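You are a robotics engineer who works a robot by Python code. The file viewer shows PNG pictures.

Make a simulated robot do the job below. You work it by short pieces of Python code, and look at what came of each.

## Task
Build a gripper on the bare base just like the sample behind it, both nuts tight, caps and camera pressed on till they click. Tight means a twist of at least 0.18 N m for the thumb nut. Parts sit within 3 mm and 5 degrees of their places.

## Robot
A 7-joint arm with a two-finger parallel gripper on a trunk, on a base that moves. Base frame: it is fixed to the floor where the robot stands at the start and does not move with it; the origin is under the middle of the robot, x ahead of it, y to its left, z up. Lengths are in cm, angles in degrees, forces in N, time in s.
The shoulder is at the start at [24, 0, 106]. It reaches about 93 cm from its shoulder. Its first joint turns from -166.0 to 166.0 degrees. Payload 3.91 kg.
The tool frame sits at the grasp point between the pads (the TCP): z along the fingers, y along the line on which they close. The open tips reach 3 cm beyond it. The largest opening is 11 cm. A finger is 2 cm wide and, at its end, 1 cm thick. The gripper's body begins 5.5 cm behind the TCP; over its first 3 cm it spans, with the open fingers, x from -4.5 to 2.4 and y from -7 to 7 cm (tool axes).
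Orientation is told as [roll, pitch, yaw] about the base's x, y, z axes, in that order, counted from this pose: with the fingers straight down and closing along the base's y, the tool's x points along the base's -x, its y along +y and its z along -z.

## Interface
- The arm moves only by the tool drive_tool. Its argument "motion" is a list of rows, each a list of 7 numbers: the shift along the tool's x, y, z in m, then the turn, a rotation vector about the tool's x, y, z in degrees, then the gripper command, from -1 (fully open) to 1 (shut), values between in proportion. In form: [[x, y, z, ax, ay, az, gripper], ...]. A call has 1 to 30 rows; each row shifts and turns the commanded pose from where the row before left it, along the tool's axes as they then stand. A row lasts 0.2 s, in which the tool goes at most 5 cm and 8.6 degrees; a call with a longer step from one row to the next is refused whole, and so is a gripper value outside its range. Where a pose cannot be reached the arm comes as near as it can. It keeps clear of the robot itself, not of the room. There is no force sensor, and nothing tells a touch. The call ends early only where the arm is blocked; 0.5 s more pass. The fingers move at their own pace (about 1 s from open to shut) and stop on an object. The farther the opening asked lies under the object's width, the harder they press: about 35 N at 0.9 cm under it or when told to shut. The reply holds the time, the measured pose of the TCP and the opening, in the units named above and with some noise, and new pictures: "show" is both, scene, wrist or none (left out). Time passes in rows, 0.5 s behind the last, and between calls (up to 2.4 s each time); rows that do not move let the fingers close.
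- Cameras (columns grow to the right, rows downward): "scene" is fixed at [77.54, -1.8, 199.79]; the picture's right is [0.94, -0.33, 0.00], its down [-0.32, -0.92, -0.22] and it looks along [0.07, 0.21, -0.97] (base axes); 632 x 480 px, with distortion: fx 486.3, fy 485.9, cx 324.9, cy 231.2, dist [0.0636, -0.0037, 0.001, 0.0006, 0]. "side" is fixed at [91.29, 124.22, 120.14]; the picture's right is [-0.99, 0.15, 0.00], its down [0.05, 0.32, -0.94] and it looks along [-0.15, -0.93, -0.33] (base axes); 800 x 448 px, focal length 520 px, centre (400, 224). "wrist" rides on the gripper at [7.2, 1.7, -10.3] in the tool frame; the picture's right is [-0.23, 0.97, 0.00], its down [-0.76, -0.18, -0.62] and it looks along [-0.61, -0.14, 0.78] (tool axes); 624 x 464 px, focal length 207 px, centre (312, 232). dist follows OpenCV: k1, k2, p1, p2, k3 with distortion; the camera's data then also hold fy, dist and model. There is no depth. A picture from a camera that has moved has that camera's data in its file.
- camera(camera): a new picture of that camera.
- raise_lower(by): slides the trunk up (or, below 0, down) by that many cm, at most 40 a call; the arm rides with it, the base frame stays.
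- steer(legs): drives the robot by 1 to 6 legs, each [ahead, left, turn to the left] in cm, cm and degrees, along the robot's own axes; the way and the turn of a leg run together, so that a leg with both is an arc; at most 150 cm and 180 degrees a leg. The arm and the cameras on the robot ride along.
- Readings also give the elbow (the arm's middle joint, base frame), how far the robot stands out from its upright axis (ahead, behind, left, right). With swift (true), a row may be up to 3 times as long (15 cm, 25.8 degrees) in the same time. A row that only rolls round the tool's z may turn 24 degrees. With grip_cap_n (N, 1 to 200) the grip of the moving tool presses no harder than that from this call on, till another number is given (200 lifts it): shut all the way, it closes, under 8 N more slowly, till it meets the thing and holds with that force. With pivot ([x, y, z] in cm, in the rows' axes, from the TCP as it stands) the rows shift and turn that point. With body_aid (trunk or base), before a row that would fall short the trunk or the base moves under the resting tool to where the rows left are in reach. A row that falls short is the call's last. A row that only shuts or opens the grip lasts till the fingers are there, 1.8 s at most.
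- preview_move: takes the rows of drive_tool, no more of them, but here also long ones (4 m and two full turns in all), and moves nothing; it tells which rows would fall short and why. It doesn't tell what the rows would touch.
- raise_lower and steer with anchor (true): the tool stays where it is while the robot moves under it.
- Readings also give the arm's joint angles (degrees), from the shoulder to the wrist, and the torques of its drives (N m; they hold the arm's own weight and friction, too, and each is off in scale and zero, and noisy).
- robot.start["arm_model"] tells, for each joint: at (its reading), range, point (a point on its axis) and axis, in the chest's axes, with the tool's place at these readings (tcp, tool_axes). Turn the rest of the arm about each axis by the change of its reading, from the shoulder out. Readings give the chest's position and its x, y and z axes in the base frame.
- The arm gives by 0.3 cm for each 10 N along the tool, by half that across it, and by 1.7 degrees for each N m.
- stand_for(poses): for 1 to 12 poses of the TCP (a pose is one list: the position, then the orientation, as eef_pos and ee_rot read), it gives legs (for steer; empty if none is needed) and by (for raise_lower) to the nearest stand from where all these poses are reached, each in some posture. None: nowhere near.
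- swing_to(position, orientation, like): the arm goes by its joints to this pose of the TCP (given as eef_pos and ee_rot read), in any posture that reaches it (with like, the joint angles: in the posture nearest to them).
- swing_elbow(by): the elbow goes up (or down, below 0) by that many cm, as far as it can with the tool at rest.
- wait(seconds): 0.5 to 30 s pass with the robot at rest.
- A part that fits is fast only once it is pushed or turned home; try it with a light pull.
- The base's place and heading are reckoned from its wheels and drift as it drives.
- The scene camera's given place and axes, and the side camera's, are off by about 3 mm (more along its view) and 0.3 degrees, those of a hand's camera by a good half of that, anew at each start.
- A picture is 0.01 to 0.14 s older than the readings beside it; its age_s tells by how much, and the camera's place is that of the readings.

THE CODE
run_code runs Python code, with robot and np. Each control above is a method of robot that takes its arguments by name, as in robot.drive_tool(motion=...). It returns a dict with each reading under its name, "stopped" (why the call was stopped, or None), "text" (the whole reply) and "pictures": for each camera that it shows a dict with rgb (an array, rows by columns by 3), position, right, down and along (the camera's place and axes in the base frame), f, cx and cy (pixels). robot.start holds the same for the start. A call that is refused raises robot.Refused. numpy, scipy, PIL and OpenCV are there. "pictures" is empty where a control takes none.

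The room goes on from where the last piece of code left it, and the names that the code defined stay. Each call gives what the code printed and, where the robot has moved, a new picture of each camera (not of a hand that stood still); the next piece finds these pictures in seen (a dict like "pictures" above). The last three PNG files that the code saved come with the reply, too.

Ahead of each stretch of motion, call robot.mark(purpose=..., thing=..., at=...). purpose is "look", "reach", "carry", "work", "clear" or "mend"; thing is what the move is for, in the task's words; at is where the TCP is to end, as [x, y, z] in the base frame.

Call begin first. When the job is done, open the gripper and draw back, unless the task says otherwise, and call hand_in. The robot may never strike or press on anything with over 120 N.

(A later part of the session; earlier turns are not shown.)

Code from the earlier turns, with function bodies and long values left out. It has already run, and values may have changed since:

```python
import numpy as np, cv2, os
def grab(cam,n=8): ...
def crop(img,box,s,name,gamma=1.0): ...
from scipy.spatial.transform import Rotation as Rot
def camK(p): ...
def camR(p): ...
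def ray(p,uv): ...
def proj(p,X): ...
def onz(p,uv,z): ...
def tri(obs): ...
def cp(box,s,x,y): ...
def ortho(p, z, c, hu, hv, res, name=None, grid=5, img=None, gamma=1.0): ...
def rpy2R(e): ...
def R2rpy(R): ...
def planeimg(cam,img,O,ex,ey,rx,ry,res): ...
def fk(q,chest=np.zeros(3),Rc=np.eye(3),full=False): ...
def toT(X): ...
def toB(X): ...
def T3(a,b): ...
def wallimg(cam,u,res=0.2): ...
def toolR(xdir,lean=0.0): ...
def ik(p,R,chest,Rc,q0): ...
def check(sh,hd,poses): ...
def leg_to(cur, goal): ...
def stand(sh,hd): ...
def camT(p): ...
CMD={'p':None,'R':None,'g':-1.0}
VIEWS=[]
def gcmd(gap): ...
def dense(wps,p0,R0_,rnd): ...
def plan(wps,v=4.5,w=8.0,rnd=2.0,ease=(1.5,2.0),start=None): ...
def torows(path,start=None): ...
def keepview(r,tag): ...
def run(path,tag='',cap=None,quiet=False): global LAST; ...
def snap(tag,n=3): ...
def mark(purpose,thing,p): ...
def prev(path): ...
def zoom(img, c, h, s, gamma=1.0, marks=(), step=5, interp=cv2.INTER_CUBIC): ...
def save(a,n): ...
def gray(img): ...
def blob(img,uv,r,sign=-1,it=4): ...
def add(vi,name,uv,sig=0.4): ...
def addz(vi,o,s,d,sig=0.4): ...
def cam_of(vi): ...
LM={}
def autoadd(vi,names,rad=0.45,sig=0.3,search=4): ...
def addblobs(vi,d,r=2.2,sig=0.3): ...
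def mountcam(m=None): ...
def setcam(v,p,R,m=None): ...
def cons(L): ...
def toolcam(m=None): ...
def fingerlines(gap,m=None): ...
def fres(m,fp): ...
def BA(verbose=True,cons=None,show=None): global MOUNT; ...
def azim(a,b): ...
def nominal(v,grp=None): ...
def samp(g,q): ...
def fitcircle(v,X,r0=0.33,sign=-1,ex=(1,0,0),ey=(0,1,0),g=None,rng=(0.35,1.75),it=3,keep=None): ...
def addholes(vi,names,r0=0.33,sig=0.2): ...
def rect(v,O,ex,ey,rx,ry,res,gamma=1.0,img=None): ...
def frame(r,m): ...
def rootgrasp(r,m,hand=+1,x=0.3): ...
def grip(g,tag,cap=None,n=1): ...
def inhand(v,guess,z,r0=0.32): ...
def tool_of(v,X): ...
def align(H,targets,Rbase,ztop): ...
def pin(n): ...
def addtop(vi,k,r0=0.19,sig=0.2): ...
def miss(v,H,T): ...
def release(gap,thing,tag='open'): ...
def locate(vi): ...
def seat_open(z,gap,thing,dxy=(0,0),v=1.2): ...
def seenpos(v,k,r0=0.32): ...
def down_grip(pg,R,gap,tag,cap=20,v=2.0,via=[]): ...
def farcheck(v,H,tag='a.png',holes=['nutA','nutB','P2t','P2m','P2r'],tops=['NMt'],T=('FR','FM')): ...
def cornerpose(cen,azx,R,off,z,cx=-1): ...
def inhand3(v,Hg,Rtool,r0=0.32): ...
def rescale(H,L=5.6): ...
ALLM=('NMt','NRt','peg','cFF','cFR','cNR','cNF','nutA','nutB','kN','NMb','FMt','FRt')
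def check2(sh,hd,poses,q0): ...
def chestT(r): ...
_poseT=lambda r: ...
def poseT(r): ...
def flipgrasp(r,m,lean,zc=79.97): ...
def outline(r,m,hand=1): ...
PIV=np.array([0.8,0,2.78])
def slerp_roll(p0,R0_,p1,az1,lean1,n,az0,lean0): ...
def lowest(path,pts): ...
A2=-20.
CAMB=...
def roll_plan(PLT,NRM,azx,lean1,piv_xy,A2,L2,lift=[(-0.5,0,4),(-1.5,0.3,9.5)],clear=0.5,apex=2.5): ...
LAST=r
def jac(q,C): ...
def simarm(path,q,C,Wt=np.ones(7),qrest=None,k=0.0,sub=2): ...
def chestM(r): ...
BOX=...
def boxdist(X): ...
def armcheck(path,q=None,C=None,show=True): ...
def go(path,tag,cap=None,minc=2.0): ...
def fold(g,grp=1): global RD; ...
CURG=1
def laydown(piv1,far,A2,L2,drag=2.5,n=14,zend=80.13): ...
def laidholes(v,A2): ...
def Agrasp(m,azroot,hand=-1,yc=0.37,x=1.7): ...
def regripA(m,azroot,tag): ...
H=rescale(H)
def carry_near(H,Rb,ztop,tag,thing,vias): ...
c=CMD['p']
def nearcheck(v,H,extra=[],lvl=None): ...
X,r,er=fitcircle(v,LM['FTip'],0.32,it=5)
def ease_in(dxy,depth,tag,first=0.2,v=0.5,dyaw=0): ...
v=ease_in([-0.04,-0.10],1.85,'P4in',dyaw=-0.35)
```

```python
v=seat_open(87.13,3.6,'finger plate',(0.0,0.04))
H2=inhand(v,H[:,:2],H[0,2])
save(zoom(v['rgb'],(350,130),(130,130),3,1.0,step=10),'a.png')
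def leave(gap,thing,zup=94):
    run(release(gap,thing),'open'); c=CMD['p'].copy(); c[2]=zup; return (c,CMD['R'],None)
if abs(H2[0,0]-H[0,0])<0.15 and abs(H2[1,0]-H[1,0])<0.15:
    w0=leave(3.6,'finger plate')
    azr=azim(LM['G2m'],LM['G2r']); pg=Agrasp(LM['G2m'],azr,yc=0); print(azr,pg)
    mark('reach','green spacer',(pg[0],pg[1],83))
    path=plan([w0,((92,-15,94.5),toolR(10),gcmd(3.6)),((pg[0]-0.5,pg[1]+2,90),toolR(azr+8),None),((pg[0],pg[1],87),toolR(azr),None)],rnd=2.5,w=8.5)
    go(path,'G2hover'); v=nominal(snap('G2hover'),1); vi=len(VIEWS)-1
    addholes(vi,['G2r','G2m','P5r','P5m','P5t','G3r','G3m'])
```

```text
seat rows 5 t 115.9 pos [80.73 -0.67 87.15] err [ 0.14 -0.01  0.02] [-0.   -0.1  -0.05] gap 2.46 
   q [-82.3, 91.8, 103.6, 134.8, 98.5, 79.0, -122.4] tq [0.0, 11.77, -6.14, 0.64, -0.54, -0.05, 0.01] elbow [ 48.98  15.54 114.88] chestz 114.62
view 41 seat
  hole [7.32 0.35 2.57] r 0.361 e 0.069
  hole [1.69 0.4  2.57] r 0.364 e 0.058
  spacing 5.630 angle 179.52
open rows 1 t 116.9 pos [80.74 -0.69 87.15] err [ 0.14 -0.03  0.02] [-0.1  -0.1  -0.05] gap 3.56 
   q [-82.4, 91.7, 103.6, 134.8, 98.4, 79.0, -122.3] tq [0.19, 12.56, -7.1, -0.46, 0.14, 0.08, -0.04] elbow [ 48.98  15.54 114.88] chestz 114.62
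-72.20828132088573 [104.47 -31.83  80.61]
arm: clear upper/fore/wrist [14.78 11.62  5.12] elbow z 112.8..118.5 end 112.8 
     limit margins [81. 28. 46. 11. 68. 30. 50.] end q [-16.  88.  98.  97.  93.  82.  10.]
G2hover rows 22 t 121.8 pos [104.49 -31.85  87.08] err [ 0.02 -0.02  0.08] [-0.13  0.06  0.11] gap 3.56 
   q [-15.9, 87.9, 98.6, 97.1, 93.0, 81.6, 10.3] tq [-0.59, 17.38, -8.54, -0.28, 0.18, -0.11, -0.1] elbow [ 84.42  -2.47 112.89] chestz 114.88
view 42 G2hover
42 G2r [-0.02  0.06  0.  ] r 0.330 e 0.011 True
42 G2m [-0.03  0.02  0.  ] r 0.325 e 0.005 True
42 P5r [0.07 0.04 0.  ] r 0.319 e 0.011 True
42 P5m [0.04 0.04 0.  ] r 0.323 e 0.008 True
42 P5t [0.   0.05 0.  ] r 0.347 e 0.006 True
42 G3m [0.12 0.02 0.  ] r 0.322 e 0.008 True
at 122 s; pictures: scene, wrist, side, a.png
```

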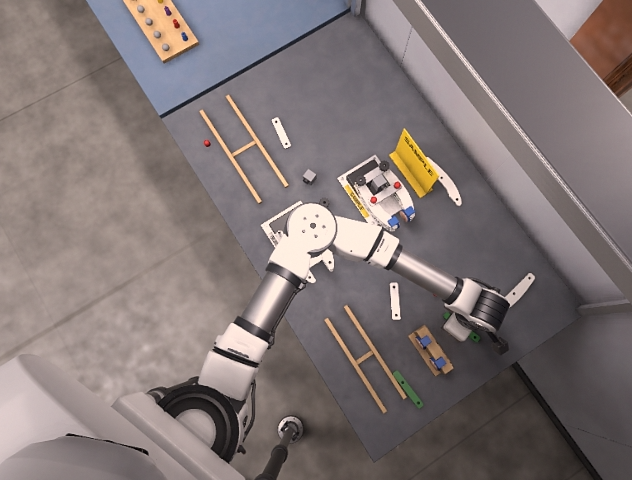

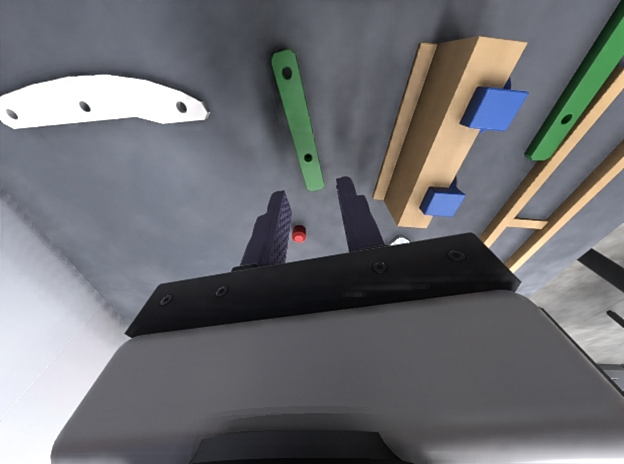

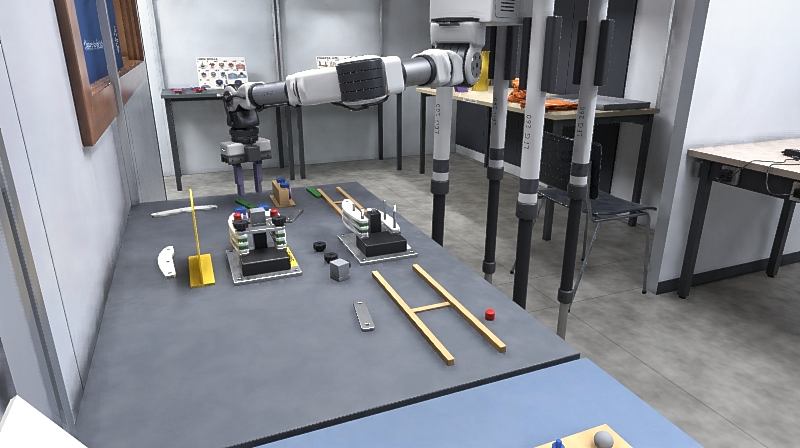

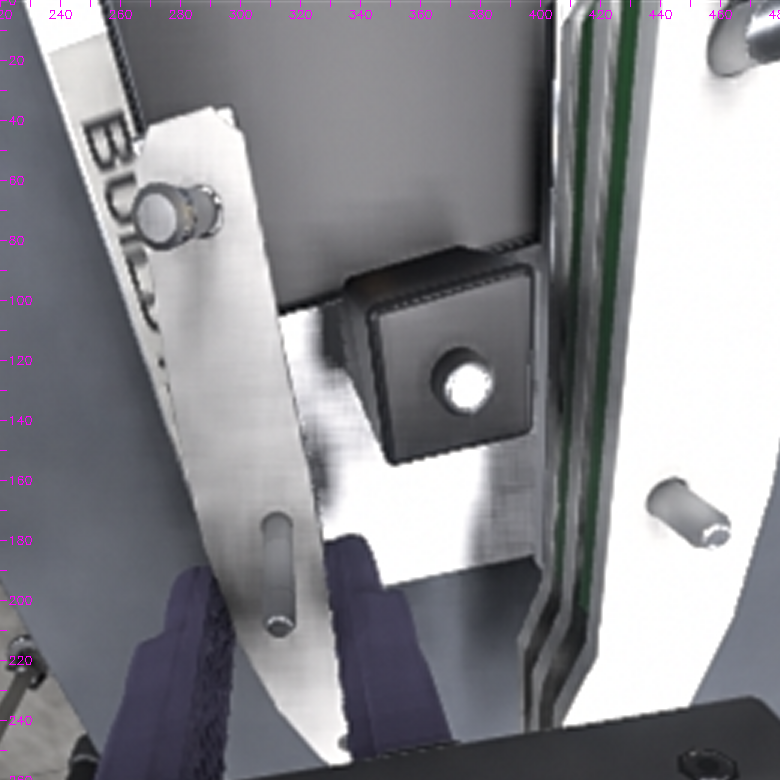

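```python
a,b=seenpos(v,'G2r'),seenpos(v,'G2m'); azr=azim(b,a); pg=Agrasp(b,azr,yc=0); pg[2]=83.0
v=down_grip(pg,toolR(azr),2.9,'G2grip')
H=inhand(v,[(7.3,0),(1.7,0)],2.38)
assert 1.4<LAST['finger_gap']<1.7 and abs(np.linalg.norm(H[1]-H[0])-5.6)<0.06
H=rescale(H); print(H)
c=CMD['p']
v=carry_near(H,toolR(90),90.65,'G2over','green spacer',[(c+[0,0.5,5],CMD['R'],None),((95,-20,94),toolR(-5),None)])
H2=inhand(v,H[:,:2],H[0,2]); e=nearcheck(v,H,['FTip'])
```

```text
G2grip rows 6 t 124.2 pos [104.58 -31.77  83.06] err [0.14 0.04 0.06] [-0.28  0.22 -0.19] gap 1.52 
   q [-15.3, 85.1, 101.8, 95.5, 95.9, 78.6, 10.6] tq [-0.3, 17.32, -8.57, -0.98, 0.14, -0.15, 0.02] elbow [ 84.19  -2.56 111.14] chestz 114.88
view 43 G2grip
  hole [7.35 0.12 2.38] r 0.294 e 0.014
  hole [1.78 0.03 2.38] r 0.338 e 0.017
  spacing 5.576 angle -179.02
[[7.35 0.12 2.43]
 [1.75 0.02 2.43]]
[81.04 -0.65 93.08]
arm: clear upper/fore/wrist [13.78 12.45  7.05] elbow z 111.8..118.9 end 118.3 
     limit margins [81. 27. 46.  9. 69. 30. 45.] end q [ -83.   96.   95.  136.   89.   82. -123.]
G2over rows 23 t 129.3 pos [81.01 -0.85 92.91] err [-0.03 -0.2  -0.17] [-0.2  -0.1   0.01] gap 1.52 
   q [-82.9, 94.7, 94.8, 135.5, 90.0, 83.2, -122.9] tq [0.07, 13.15, -7.18, -1.51, -0.01, 0.07, 0.01] elbow [ 48.99  15.58 117.76] chestz 115.03
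view 44 G2over
  hole [7.38 0.02 2.43] r 0.301 e 0.078
  hole [1.78 0.01 2.43] r 0.335 e 0.066
  spacing 5.606 angle -179.97
44 nutB [0.2 0.  0. ] r 0.338 e 0.012 True
44 FTip [ 0.1  -0.12  0.  ] r 0.326 e 0.009 True
44 FRt [-0.1   0.02  0.  ] r 0.185 e 0.078 False
44 NRt [-0.08  0.04  0.  ] r 0.197 e 0.054 False
44 peg [0.09 0.01 0.  ] r 0.297 e 0.016 True
locate 44 [-0.05 -0.05 -0.2  -0.04  0.07  0.04] res {'nutB': [-0.0, 0.0], 'FTip': [0.1, -0.1], 'peg': [-0.1, 0.0]}
44 nutB [0. 0. 0.] r 0.335 e 0.012 True
44 FTip [-0.01 -0.01  0.  ] r 0.322 e 0.009 True
44 FRt [ 0.06 -0.03  0.  ] r 0.206 e 0.010 True
44 NRt [-0.09 -0.02  0.  ] r 0.176 e 0.045 False
44 peg [0.01 0.   0.  ] r 0.293 e 0.016 True
locate 44 [-0.08 -0.03 -0.22 -0.24 -0.04  0.18] res {'nutB': [0.1, 0.2], 'FTip': [0.1, -0.1], 'FRt': [-0.2, -0.1], 'peg': [0.5, 0.1]}
holes [[81.03  6.67 90.4 ]
 [80.97  1.07 90.43]] 
pin-hole [0.1  0.03 0.08 0.05] yaw err -0.18
at 129 s; pictures: scene, wrist, side, a.png
```

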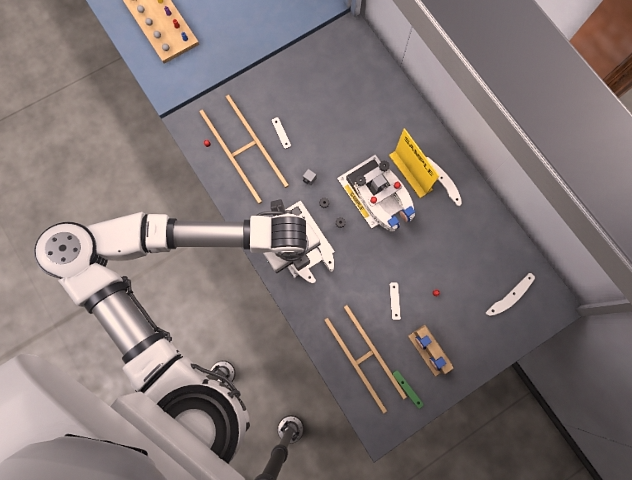

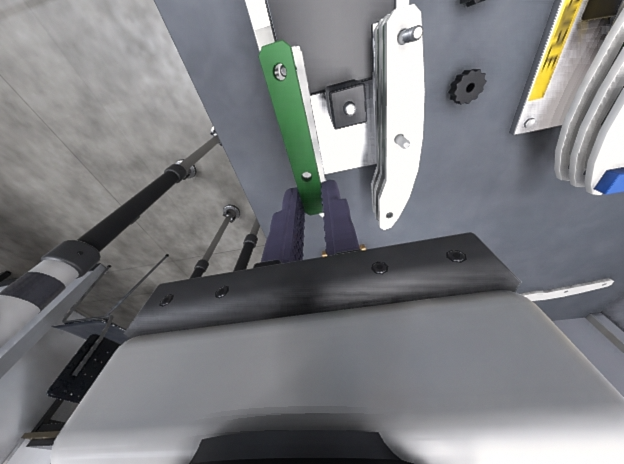

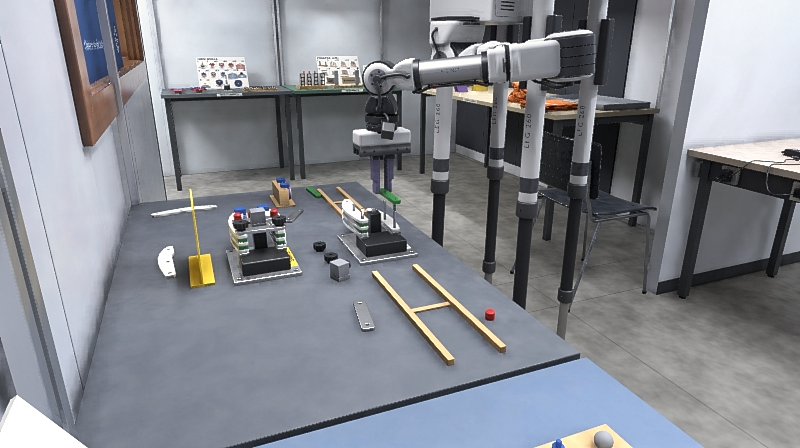

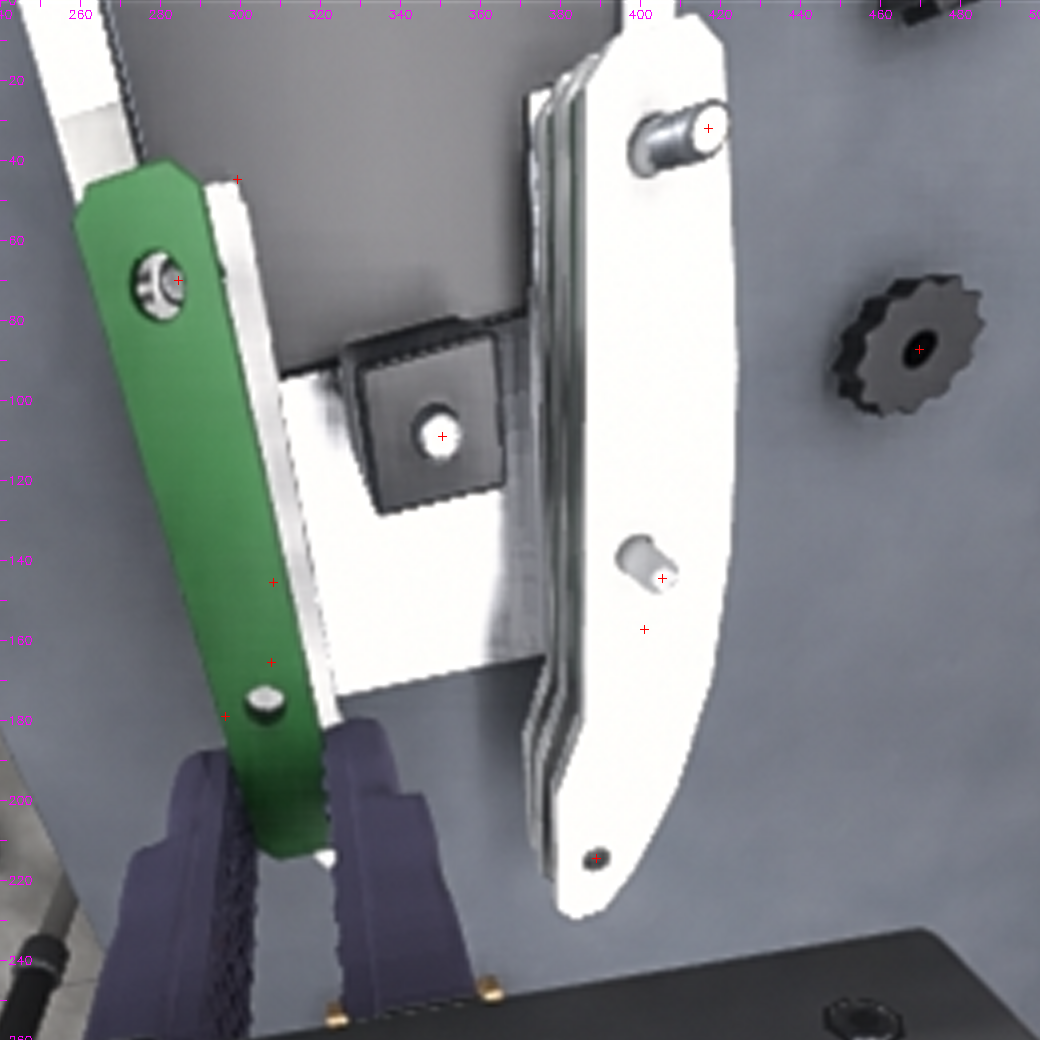

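```python
c=toolcam(); ims=[]
for w in (VIEWS[43],v):
    c['rgb']=w['rgb']; g=w['rgb'].astype(np.float32); gg=g[...,1]-0.5*(g[...,0]+g[...,2])
    for X0 in H: print(fitcircle(c,X0,0.34,g=gg,it=5))
    ims.append(rect(c,(0,0,2.43),(1,0,0),(0,1,0),(-2,9.5),(-1.5,1.5),0.01))
save(np.vstack(ims),'a.png')
```

```text
(array([7.37, 0.12, 2.43]), np.float64(0.27433416940472644), 0.027945546616954784)
(array([1.77, 0.01, 2.43]), np.float64(0.2825552361483719), 0.07449968683189445)
(array([7.36, 0.07, 2.43]), np.float64(0.32465958261435374), 0.006754219774149779)
(array([1.83, 0.03, 2.43]), np.float64(0.31462532578296665), 0.009443188908722004)
at 129 s; pictures: a.png
```

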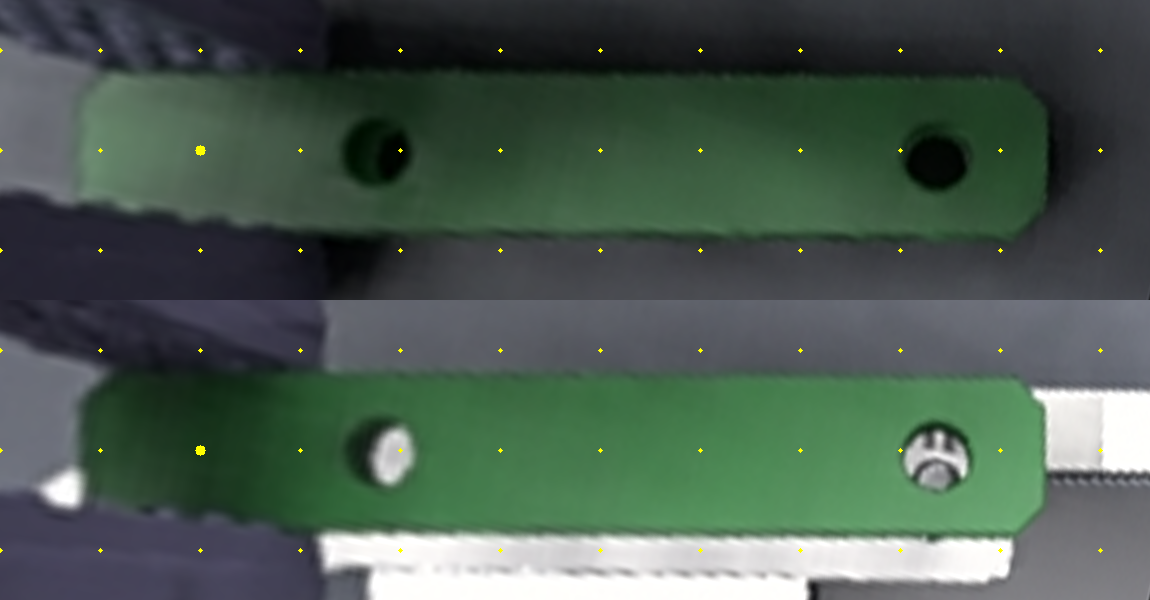

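```python
H=np.array([[7.37,0.065,2.43],[1.77,0.02,2.43]])
def correction(v,H,T):
    p,R=v['pose']; W=H@R.T+p; T=np.array(T); dy=azim(T[0],T[1])-azim(W[0],W[1]); dy=(dy+180)%360-180
    W2=(W-p)@Rot.from_euler('z',dy,degrees=True).as_matrix().T+p; d=(T-W2).mean(0)[:2]; print('correct',d,'yaw %.2f'%dy,'z',W[:,2]); return d,dy
d,dy=correction(v,H,[pin('NR'),pin('NM')])
v=ease_in(d,1.95,'G2in',dyaw=dy)
H2=inhand(v,H[:,:2],H[0,2]); e=nearcheck(v,H,['FTip'])
```

```text
correct [0.06 0.02] yaw -0.69 z [90.41 90.43]
G2in rows 6 t 130.9 pos [81.11 -0.61 91.16] err [0.01 0.01 0.03] [-0.2  0.1  0.3] gap 1.51 
   q [-82.4, 93.5, 97.8, 135.0, 92.9, 81.9, -122.6] tq [-0.01, 12.75, -7.12, -1.18, 0.06, 0.0, 0.0] elbow [ 49.09  15.67 116.92] chestz 115.03
view 45 G2in
  hole [7.39 0.03 2.43] r 0.345 e 0.032
  hole [1.75 0.01 2.43] r 0.343 e 0.056
  spacing 5.639 angle -179.80
45 nutB [ 0.14 -0.07  0.  ] r 0.340 e 0.009 True
45 FTip [ 0.03 -0.14  0.  ] r 0.330 e 0.017 True
45 FRt [ 0.17 -0.04  0.  ] r 0.207 e 0.004 True
45 NRt [0.05 0.01 0.  ] r 0.208 e 0.006 True
45 peg [ 0.06 -0.03  0.  ] r 0.298 e 0.019 True
locate 45 [-0.03 -0.   -0.17 -0.32 -0.08  0.38] res {'nutB': [0.1, 0.2], 'FTip': [0.1, -0.0], 'FRt': [-0.2, -0.1], 'NRt': [0.0, -0.0], 'peg': [0.5, 0.2]}
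45 nutB [-0.01  0.01  0.  ] r 0.337 e 0.009 True
45 FTip [-0.01 -0.    0.  ] r 0.327 e 0.017 True
45 FRt [ 0.01 -0.    0.  ] r 0.204 e 0.004 True
45 NRt [-0. -0.  0.] r 0.204 e 0.006 True
45 peg [-0.03  0.02  0.  ] r 0.294 e 0.019 True
locate 45 [-0.03 -0.   -0.17 -0.32 -0.08  0.38] res {'nutB': [0.1, 0.2], 'FTip': [0.1, -0.1], 'FRt': [-0.2, -0.1], 'NRt': [0.0, -0.0], 'peg': [0.5, 0.2]}
holes [[81.15  6.73 88.49]
 [81.09  1.13 88.52]] 
pin-hole [-0.02 -0.03 -0.04 -0.02] yaw err -0.21
at 131 s; pictures: scene, wrist, side, a.png
```

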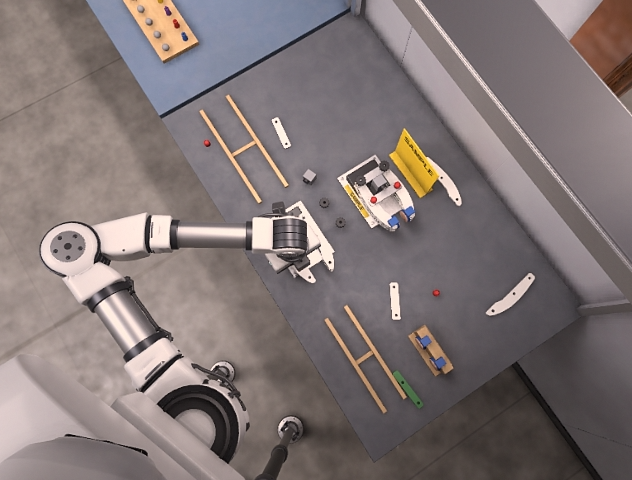

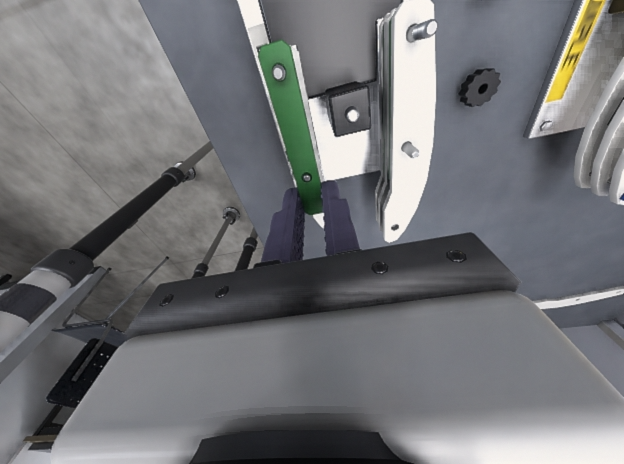

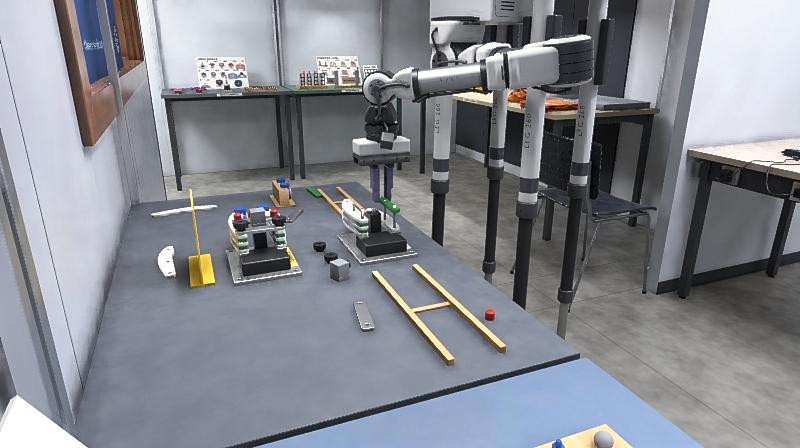

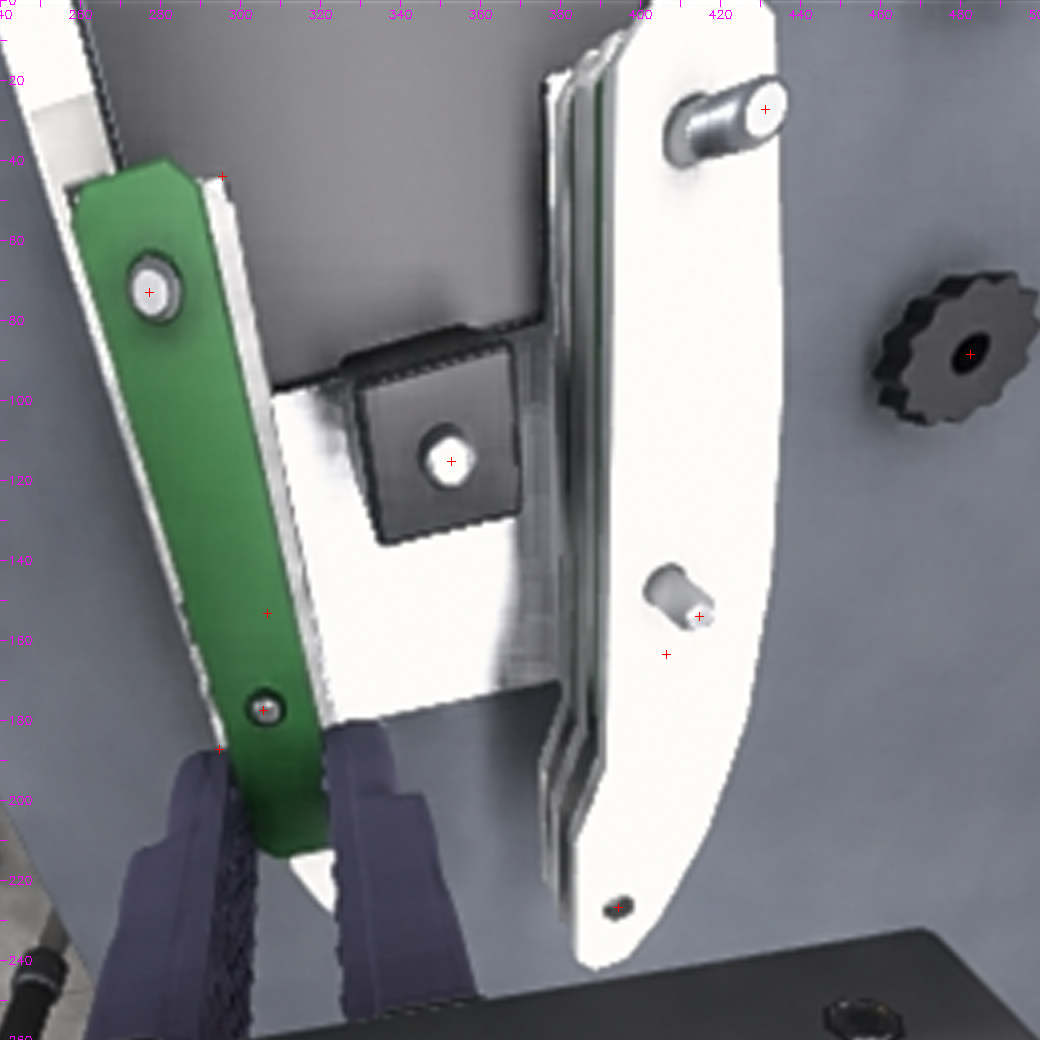

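```python
v=seat_open(87.83,2.8,'green spacer',(-0.02,-0.01))
H2=inhand(v,H[:,:2],H[0,2])
save(zoom(v['rgb'],(350,130),(130,130),3,1.0,step=10),'a.png')
if abs(H2[0,0]-H[0,0])<0.15 and abs(H2[1,0]-H[1,0])<0.15: w0=leave(2.8,'green spacer')
for i in (30,42,43): locate(i) if i!=43 else None
save(zoom(VIEWS[42]['rgb'],(455,130),(90,105),6,0.8,step=5),'b.png')
```

```text
seat rows 5 t 132.2 pos [81.07 -0.68 87.67] err [-0.01 -0.04 -0.16] [-0.2  0.1  0.3] gap 1.51 
   q [-82.0, 91.2, 102.2, 134.3, 97.5, 80.3, -122.9] tq [0.15, 13.04, -7.49, -0.34, 0.18, 0.03, -0.08] elbow [ 49.43  15.69 114.85] chestz 114.63
view 46 seat
  hole [7.35 0.06 2.43] r 0.334 e 0.061
  hole [1.81 0.   2.43] r 0.321 e 0.071
  spacing 5.536 angle -179.45
open rows 1 t 133.2 pos [81.07 -0.68 87.68] err [-0.01 -0.04 -0.15] [-0.2  0.1  0.3] gap 2.79 
   q [-81.9, 91.2, 102.2, 134.3, 97.5, 80.3, -122.9] tq [-0.09, 13.19, -6.93, -0.4, 0.12, -0.01, -0.03] elbow [ 49.43  15.69 114.85] chestz 114.63
locate 30 [ 0.02 -0.05  0.06 -0.07  0.07  0.21] res {'G3r': [-0.1, -0.1], 'G3m': [0.2, 0.1], 'G2r': [-0.2, -0.1], 'G2m': [-0.1, 0.2], 'P5r': [0.0, -0.1], 'P5m': [0.2, 0.0], 'P5t': [0.1, 0.1], 'P4r': [-0.1, -0.2], 'P4m': [0.1, 0.1], 'P4t': [-0.0, 0.1]}
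locate 42 [ 0.04 -0.03  0.02 -0.02  0.26  0.01] res {'G2r': [-0.1, -0.5], 'G2m': [-0.2, 0.1], 'P5r': [-0.0, 0.2], 'P5m': [0.1, 0.1], 'P5t': [0.1, -0.2], 'G3m': [0.0, 0.2]}
at 133 s; pictures: scene, wrist, side, a.png, b.png
```

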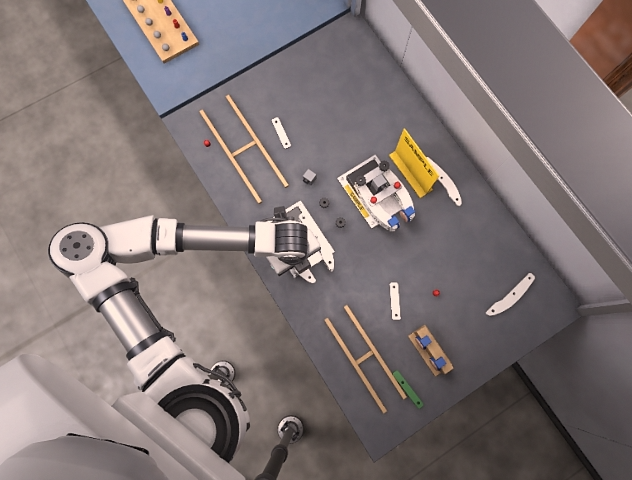

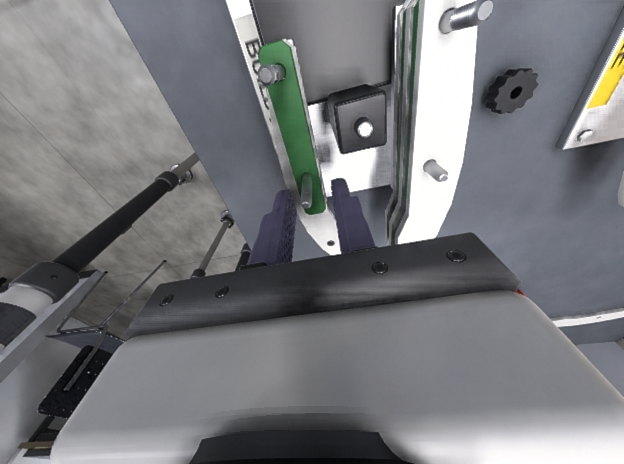

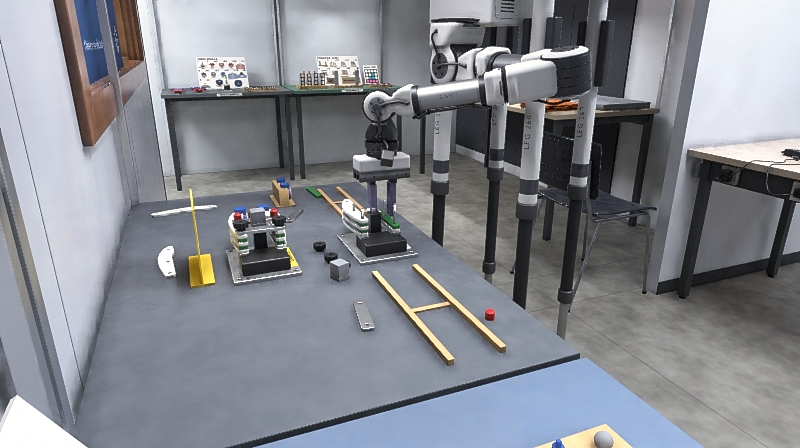

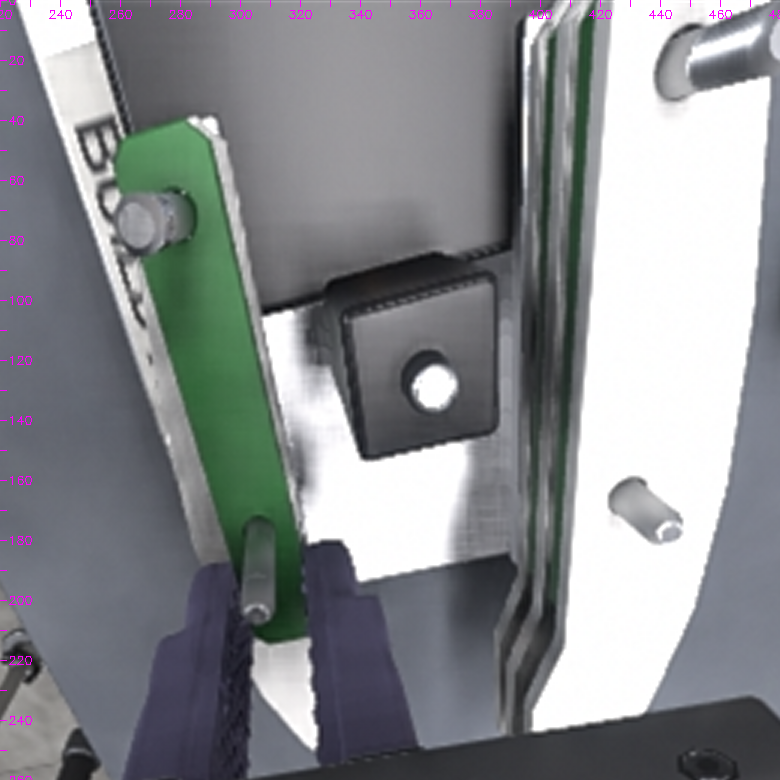

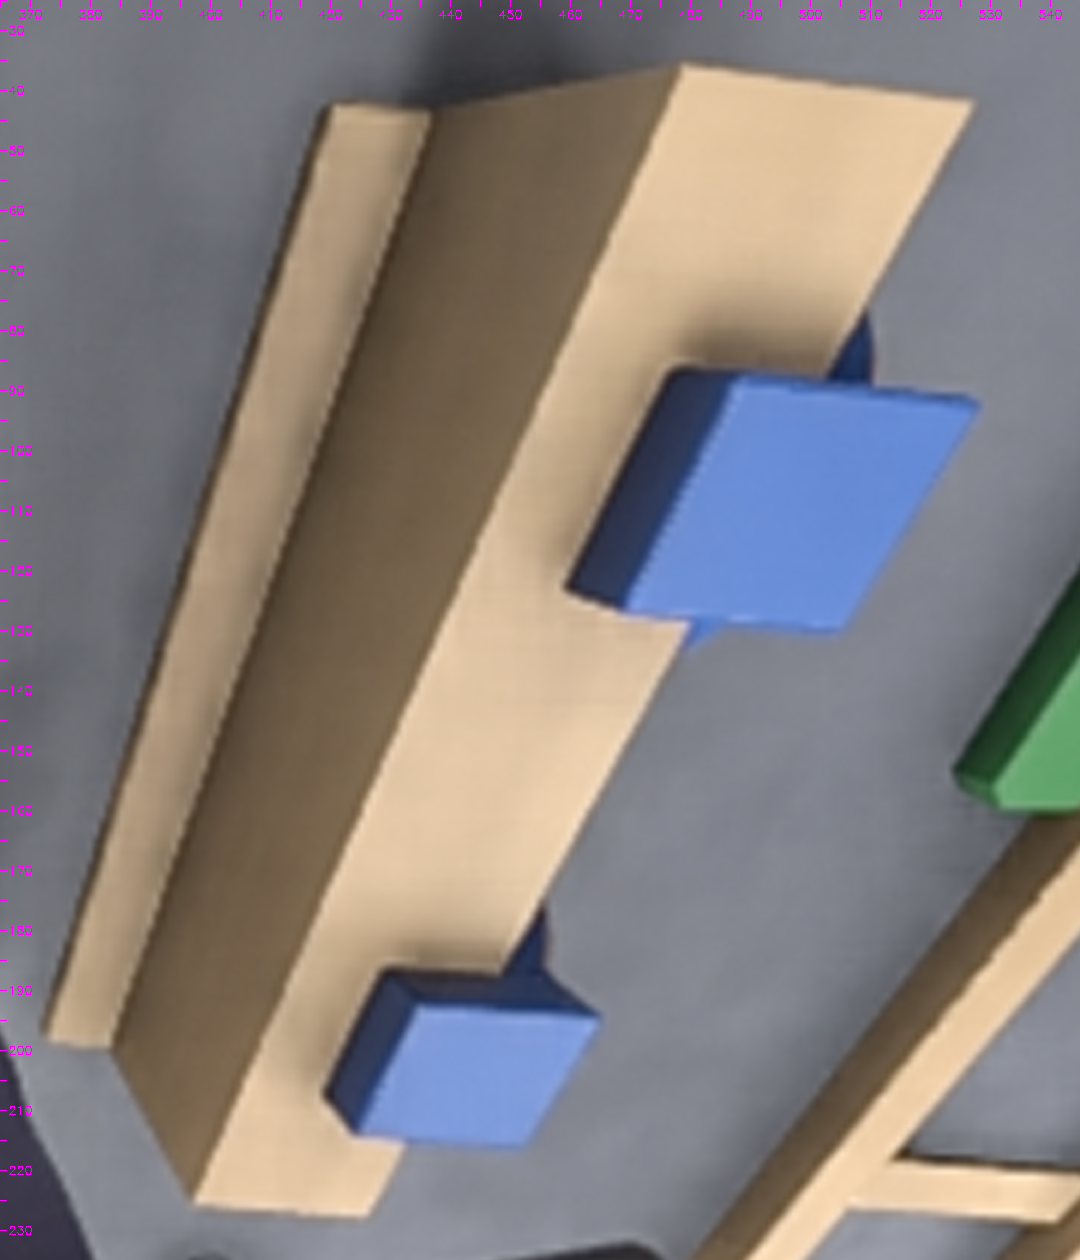

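```python
def z42(x,y): return (365+x/6,25+y/6)
def z30(x,y): return (193+x/10,100+y/10)
PADPTS={'A_fr':((735,378),(215,358)),'A_nr':((980,402),(392,322)),'A_nl':((843,632),(452,490)),'A_fl':((623,611),(278,518)),
'B_fr':((420,1006),(412,828)),'B_nr':((601,1016),(563,800)),'B_nl':((527,1147),(612,928)),'B_fl':((357,1134),(458,948)),
'h_fr':((681,65),(83,167)),'h_nr':((974,102),(299,128)),'h_fl':((194,1205),(458,1042)),'h_nl':((369,1217),(628,1020))}
for k,(a,b) in PADPTS.items():
    X,e=tri([(VIEWS[42],z42(*a)),(VIEWS[30],z30(*b))]); LM['pad'+k]=X; print(k,X,e)
def roll_wps(p0,p1,az0,lean0,az1,lean1,dip,apex,n=14):
    out=[]
    for k in range(1,n+1):
        s=k/n; a=(az0+180)+s*(((az1-(az0+180))+180)%360-180); l=lean0+s*(lean1-lean0)-dip*np.sin(np.pi*s)
        R=toolR(a,l)@Rot.from_euler('z',180*(1-s),degrees=True).as_matrix()
        out.append((p0+s*(p1-p0)+[0,0,apex*np.sin(np.pi*s)],R,None))
    return out
def flipplan(r,m,lean,piv_xy,A2,L2,lifts,dip=30,apex=3.5,start=None):
    pg,Rg,azx,c=flipgrasp(r,m,lean,zc=79.87)
    PLT=(outline(r,m)-pg)@Rg; NRM=Rg.T@np.array([0,0,1.]); B=np.vstack([PLT,PLT-0.5*NRM])
    R2=toolR(A2,L2); W=B@R2.T; far=W[W[:,2].argmin()]-R2@PIV
    piv1=np.array([piv_xy[0],piv_xy[1],79.9-far[2]+0.4]); p1=piv1-R2@PIV
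    wps=[(pg+l,Rg,None) for l in lifts[:-1]]+roll_wps(pg+lifts[-1],p1,azx,lean,A2,L2,dip,apex)
    pr=plan(wps,rnd=1.5,w=8.5,start=(pg,Rg,1.0))
    pl=plan(laydown(piv1,far,A2,L2,zend=80.4),v=1.8,w=7,rnd=0.5,ease=(2,3),start=(p1,R2,1.0))
    return dict(pg=pg,Rg=Rg,azx=azx,B=B,far=far,roll=pr,lay=pl)
def bodyclear(path,pts):
    return min(boxdist(p+pts@R.T).min() for p,R,g in path)
HB=np.vstack([CAMB,[(-4.7,y,z) for y in (-2,2) for z in (-5.5,-11)],[(x,y,-5.5) for x in (-2.5,2.5) for y in (-4,0,4)]])
def report(F,q):
    print('roll rows',len(F['roll']),'plate clear %.1f'%bodyclear(F['roll'][1:],F['B']),'hand clear %.1f'%bodyclear(F['roll'],HB),'steep',np.degrees(np.arctan2(-F['far'][2],F['far']@toolR(A2)[:,0])))
    c,m,q=armcheck(F['roll'],q); print('lay rows',len(F['lay']),'hand clear %.1f'%bodyclear(F['lay'],HB)); armcheck(F['lay'],q)
BOX[3]=((94.3,97.6,-41.3,-29.6),85.7)
F=flipplan(LM['P5r'],LM['P5m'],40,(117.5,-22.5),-20,65,[(-0.3,0,4),(-1,2,9.5)])
pg,Rg=F['pg'],F['Rg']; print(pg,F['azx'])
path=plan([w0,((95,-15,96),toolR(-20),gcmd(4.5)),((106,-29,95),toolR(-125,-12),None),(pg+[-2,0.6,6.5],Rg,None),(pg+[-0.5,0.1,3.2],Rg,None)],rnd=3,w=8.5)
print(len(path),'hand clear',bodyclear(path[3:],HB),bodyclear([(pg,Rg,0)],HB)); c,m,q=armcheck(path+[(pg,Rg,0)]); report(F,q)
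```

```text
A_fr [ 96.56 -39.07  85.32] [array([-0.1,  0.4]), array([-0.1, -0.1])]
A_nr [ 94.5  -39.09  85.36] [array([ 0., -0.]), array([0., 0.])]
A_nl [ 94.51 -37.35  85.4 ] [array([-0.2,  0.4]), array([-0.1, -0.2])]
A_fl [ 96.58 -37.37  85.4 ] [array([-0.1,  0.2]), array([-0. , -0.1])]
B_fr [ 96.6  -33.47  85.35] [array([ 0.1, -0.3]), array([0. , 0.2])]
B_nr [ 94.59 -33.52  85.38] [array([ 0.1, -0.4]), array([0. , 0.2])]
B_nl [ 94.55 -31.78  85.42] [array([-0. ,  0.1]), array([-0. , -0.1])]
B_fl [ 96.63 -31.82  85.42] [array([ 0. , -0.1]), array([0., 0.])]
h_fr [ 97.53 -40.93  84.39] [array([-0.,  0.]), array([-0., -0.])]
h_nr [ 95.1  -40.91  84.36] [array([-0.1,  0.3]), array([-0.1, -0.1])]
h_fl [ 97.64 -29.99  84.48] [array([-0.,  0.]), array([-0., -0.])]
h_nl [ 95.2  -29.91  84.41] [array([-0. ,  0.1]), array([-0. , -0.1])]
[114.78 -36.1   82.81] -191.04733699562135
37 hand clear 3.3013716971412777 1.201067586065207
arm: clear upper/fore/wrist [14.54  6.5   4.93] elbow z 112.5..118.6 end 112.5 
     limit margins [82. 27. 34. 12. 27. 24. 49.] end q [-11.  89. 113.  97. 137.  52. 101.]
roll rows 25 plate clear 0.0 hand clear 1.8 steep 76.1888521859575
arm: clear upper/fore/wrist [ 2.37 -1.66  4.46] elbow z 93.6..118.3 end 93.6 
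     limit margins [117.  27.  35.  36.  14.  45.  70.] end q [-47.  54.  88. 111. 150.  44. -29.]
lay rows 12 hand clear 1.7
arm: clear upper/fore/wrist [ 2.76 -1.3   4.48] elbow z 93.9..104.4 end 104.4 
     limit margins [116.  50.  56.  31.  15.  25. 143.] end q [-31.  74.  91.  95. 106.  90. -24.]
at 133 s; pictures: none, as the robot has not moved
```

```python
BOX[4]=((70,134,-49,120),79.9); BOX[3]=((94.3,97.7,-41,-29.8),85.45)
c,m,q5=armcheck(path+[(pg,Rg,0)],show=False); Cc=chestM(LAST)
res=[]
for A2_,xy in [(-20,(120,-27)),(-40,(119,-30)),(-60,(118,-33)),(-75,(117,-35))]:
    for dip in (30,50):
        F=flipplan(LM['P5r'],LM['P5m'],40,xy,A2_,62,[(-0.3,0,4),(-1,1,9.5)],dip=dip,apex=3.5)
        c1,m1,q1=armcheck(F['roll'],q5,show=False); c2,m2,q2=armcheck(F['lay'],q1,show=False)
        print(A2_,xy,dip,'rows',len(F['roll']),'arm %.1f %.1f'%(c1,c2),'marg %.0f %.0f'%(m1,m2),'plate %.1f hand %.1f %.1f'%(bodyclear(F['roll'][1:],F['B']),bodyclear(F['roll'][1:],HB),bodyclear(F['lay'],HB)),np.round(q1),F['lay'][-1][0])
```

```text
-20 (120, -27) 30 rows 25 arm -0.6 -0.3 marg 12 14 plate 0.2 hand 6.4 6.1 [-37.  59.  86. 107. 152.  47. -36.] [108.24 -22.72  83.18]
-20 (120, -27) 50 rows 27 arm 4.7 5.1 marg 10 12 plate 0.0 hand 6.7 6.1 [-36.  71.  96. 107. 154.  41. -52.] [108.24 -22.72  83.18]
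-40 (119, -30) 30 rows 23 arm 1.3 1.6 marg 27 33 plate 0.2 hand 6.5 5.5 [-37.  63.  87. 101. 119.  36.  -3.] [109.41 -21.95  83.18]
-40 (119, -30) 50 rows 25 arm 5.2 5.5 marg 26 33 plate 0.0 hand 6.8 5.5 [-37.  74.  96. 101. 118.  26. -13.] [109.41 -21.95  83.18]
-60 (118, -33) 30 rows 22 arm 1.6 2.0 marg 27 36 plate 0.2 hand 6.4 7.0 [-32.  64.  83.  90.  82.  41.  39.] [111.74 -22.16  83.18]
-60 (118, -33) 50 rows 23 arm 3.9 4.3 marg 26 31 plate 0.0 hand 7.0 7.0 [-32.  69.  88.  90.  76.  37.  40.] [111.74 -22.16  83.18]
-75 (117, -35) 30 rows 20 arm 2.5 2.9 marg 27 35 plate 0.2 hand 6.7 8.2 [-26.  66.  80.  80.  66.  53.  60.] [113.76 -22.91  83.18]
-75 (117, -35) 50 rows 22 arm 3.8 4.2 marg 25 32 plate 0.0 hand 6.9 8.2 [-26.  68.  84.  80.  62.  51.  61.] [113.76 -22.91  83.18]
at 133 s; pictures: none, as the robot has not moved
```

```python
def roll_wps(p0,p1,az0,lean0,az1,lean1,dip,apex,n=14):
    out=[]
    for k in range(1,n+1):
        s=k/n; a=(az0+180)+s*(((az1-(az0+180))+180)%360-180); l=lean0+s*(lean1-lean0)-dip*np.sin(np.pi*s)
        R=toolR(a,l)@Rot.from_euler('z',180*(1-s),degrees=True).as_matrix()
        out.append((p0+s*(p1-p0)+[0,0,apex*np.sin(np.pi*s)**0.7],R,None))
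    return out
F=flipplan(LM['P5r'],LM['P5m'],40,(119,-30),-40,63,[(-0.3,0,4),(-1,1,10)],dip=50,apex=4.5)
print(lowest(F['roll'],F['B'])); print(np.array([(p+F['B']@R.T)[:,0].max() for p,R,g in F['roll']])); print('wrist top',max((p-20.5*R[:,2])[2] for p,R,g in F['roll'])+7)
A2=-40; report(F,q5)
print(np.array([(p+F['B']@R.T)[:,1].min() for p,R,g in F['roll']]))
```

```text
[81.38 85.14 87.97 88.32 87.63 87.09 86.68 86.47 86.43 86.48 86.55 86.49 86.22 85.71 85.02 84.21 83.36 82.55 81.82 81.25 80.83 80.59 80.34 80.29 80.3 ]
[127.62 127.13 126.3  125.5  124.61 123.53 122.31 121.04 119.75 118.49 117.41 117.04 117.06 117.25 117.53 117.92 118.3  118.66 118.97 119.25 119.49 119.77
 120.03 120.22 120.28]
wrist top 124.35688678186347
roll rows 25 plate clear 0.4 hand clear 2.0 steep 78.18885218595751
arm: clear upper/fore/wrist [6.23 4.84 5.98] elbow z 104.0..120.0 end 104.0 
     limit margins [127.  25.  35.  46.  28.  31.  65.] end q [-37.  73.  96. 101. 119.  25. -13.]
lay rows 12 hand clear 5.5
arm: clear upper/fore/wrist [6.71 5.1  6.62] elbow z 104.4..114.9 end 114.5 
     limit margins [126.  32.  39.  42.  46.  43. 159.] end q [-20.  91. 108.  87.  87.  72.  -6.]
[-37.79 -37.35 -36.5  -36.09 -35.96 -35.86 -35.83 -35.78 -35.68 -35.53 -35.32 -35.15 -34.94 -34.67 -34.35 -33.99 -33.58 -33.14 -32.71 -32.22 -31.68 -32.57
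 -33.95 -34.91 -35.21]
at 133 s; pictures: none, as the robot has not moved
```

```python
def flipplan(r,m,lean,piv_xy,A2,L2,lifts,dip=30,apex=3.5):
    pg,Rg,azx,c=flipgrasp(r,m,lean,zc=79.87)
    PLT=(outline(r,m)-pg)@Rg; NRM=Rg.T@np.array([0,0,1.]); B=np.vstack([PLT,PLT-0.5*NRM])
    R2=toolR(A2,L2); W=B@R2.T; far=W[W[:,2].argmin()]-R2@PIV
    piv1=np.array([piv_xy[0],piv_xy[1],79.9-far[2]+0.7]); p1=piv1-R2@PIV
    wps=[(pg+l,Rg,None) for l in lifts[:-1]]+roll_wps(pg+lifts[-1],p1,azx,lean,A2,L2,dip,apex)
    pr=plan(wps,rnd=1.5,w=8.5,start=(pg,Rg,1.0))
    pl=plan(laydown(piv1,far,A2,L2,zend=80.4),v=1.8,w=7,rnd=0.5,ease=(2,3),start=(p1,R2,1.0))
    return dict(pg=pg,Rg=Rg,azx=azx,B=B,far=far,roll=pr,lay=pl)
mark('reach','finger plate to turn over',pg)
path=plan([w0,((95,-15,96),toolR(-20),gcmd(4.5)),((106,-29,95),toolR(-125,-12),None),(pg+[-2,0.6,6.5],Rg,None),(pg+[-0.5,0.1,3.2],Rg,None)],rnd=3,w=8.5)
go(path,'P5hover'); v=nominal(snap('P5hover'),1); vi=len(VIEWS)-1
addholes(vi,['P5t','P5m','P5r'])
save(zoom(v['rgb'],(310,160),(110,70),5,1.0,step=10,marks=[proj(v,outline(LM['P5r'],LM['P5m']))]),'a.png')
```

```text
arm: clear upper/fore/wrist [16.66  9.67  5.82] elbow z 114.7..118.6 end 114.7 
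     limit margins [82. 27. 36. 12. 30. 24. 49.] end q [-13.  92. 111. 101. 134.  53. 101.]
P5hover rows 19 t 137.4 pos [ 99.01 -19.78  95.72] err [0.16 0.12 0.07] [-0.28 -0.2  -0.16] gap 4.51 
   q [-35.2, 96.2, 91.8, 113.2, 87.5, 89.7, -1.4] tq [-0.54, 15.85, -8.14, -1.66, 0.16, 0.04, -0.14] elbow [ 76.77   7.03 118.26] chestz 114.58
P5hover rows 18 t 141.4 pos [114.28 -35.91  86.01] err [ 0.    0.09 -0.  ] [-0.39 -0.03 -0.17] gap 4.51 
   q [-12.9, 91.8, 111.1, 100.5, 134.6, 52.6, 101.3] tq [-0.61, 17.21, -8.6, -0.79, 0.78, -0.05, -0.05] elbow [ 85.28  -3.62 114.85] chestz 115.04
view 47 P5hover
47 P5t [ 0.03 -0.11  0.  ] r 0.345 e 0.008 True
47 P5m [ 0.02 -0.09  0.  ] r 0.315 e 0.016 True
47 P5r [0.1  0.08 0.  ] r 0.354 e 0.104 False
at 141 s; pictures: scene, wrist, side, a.png
```

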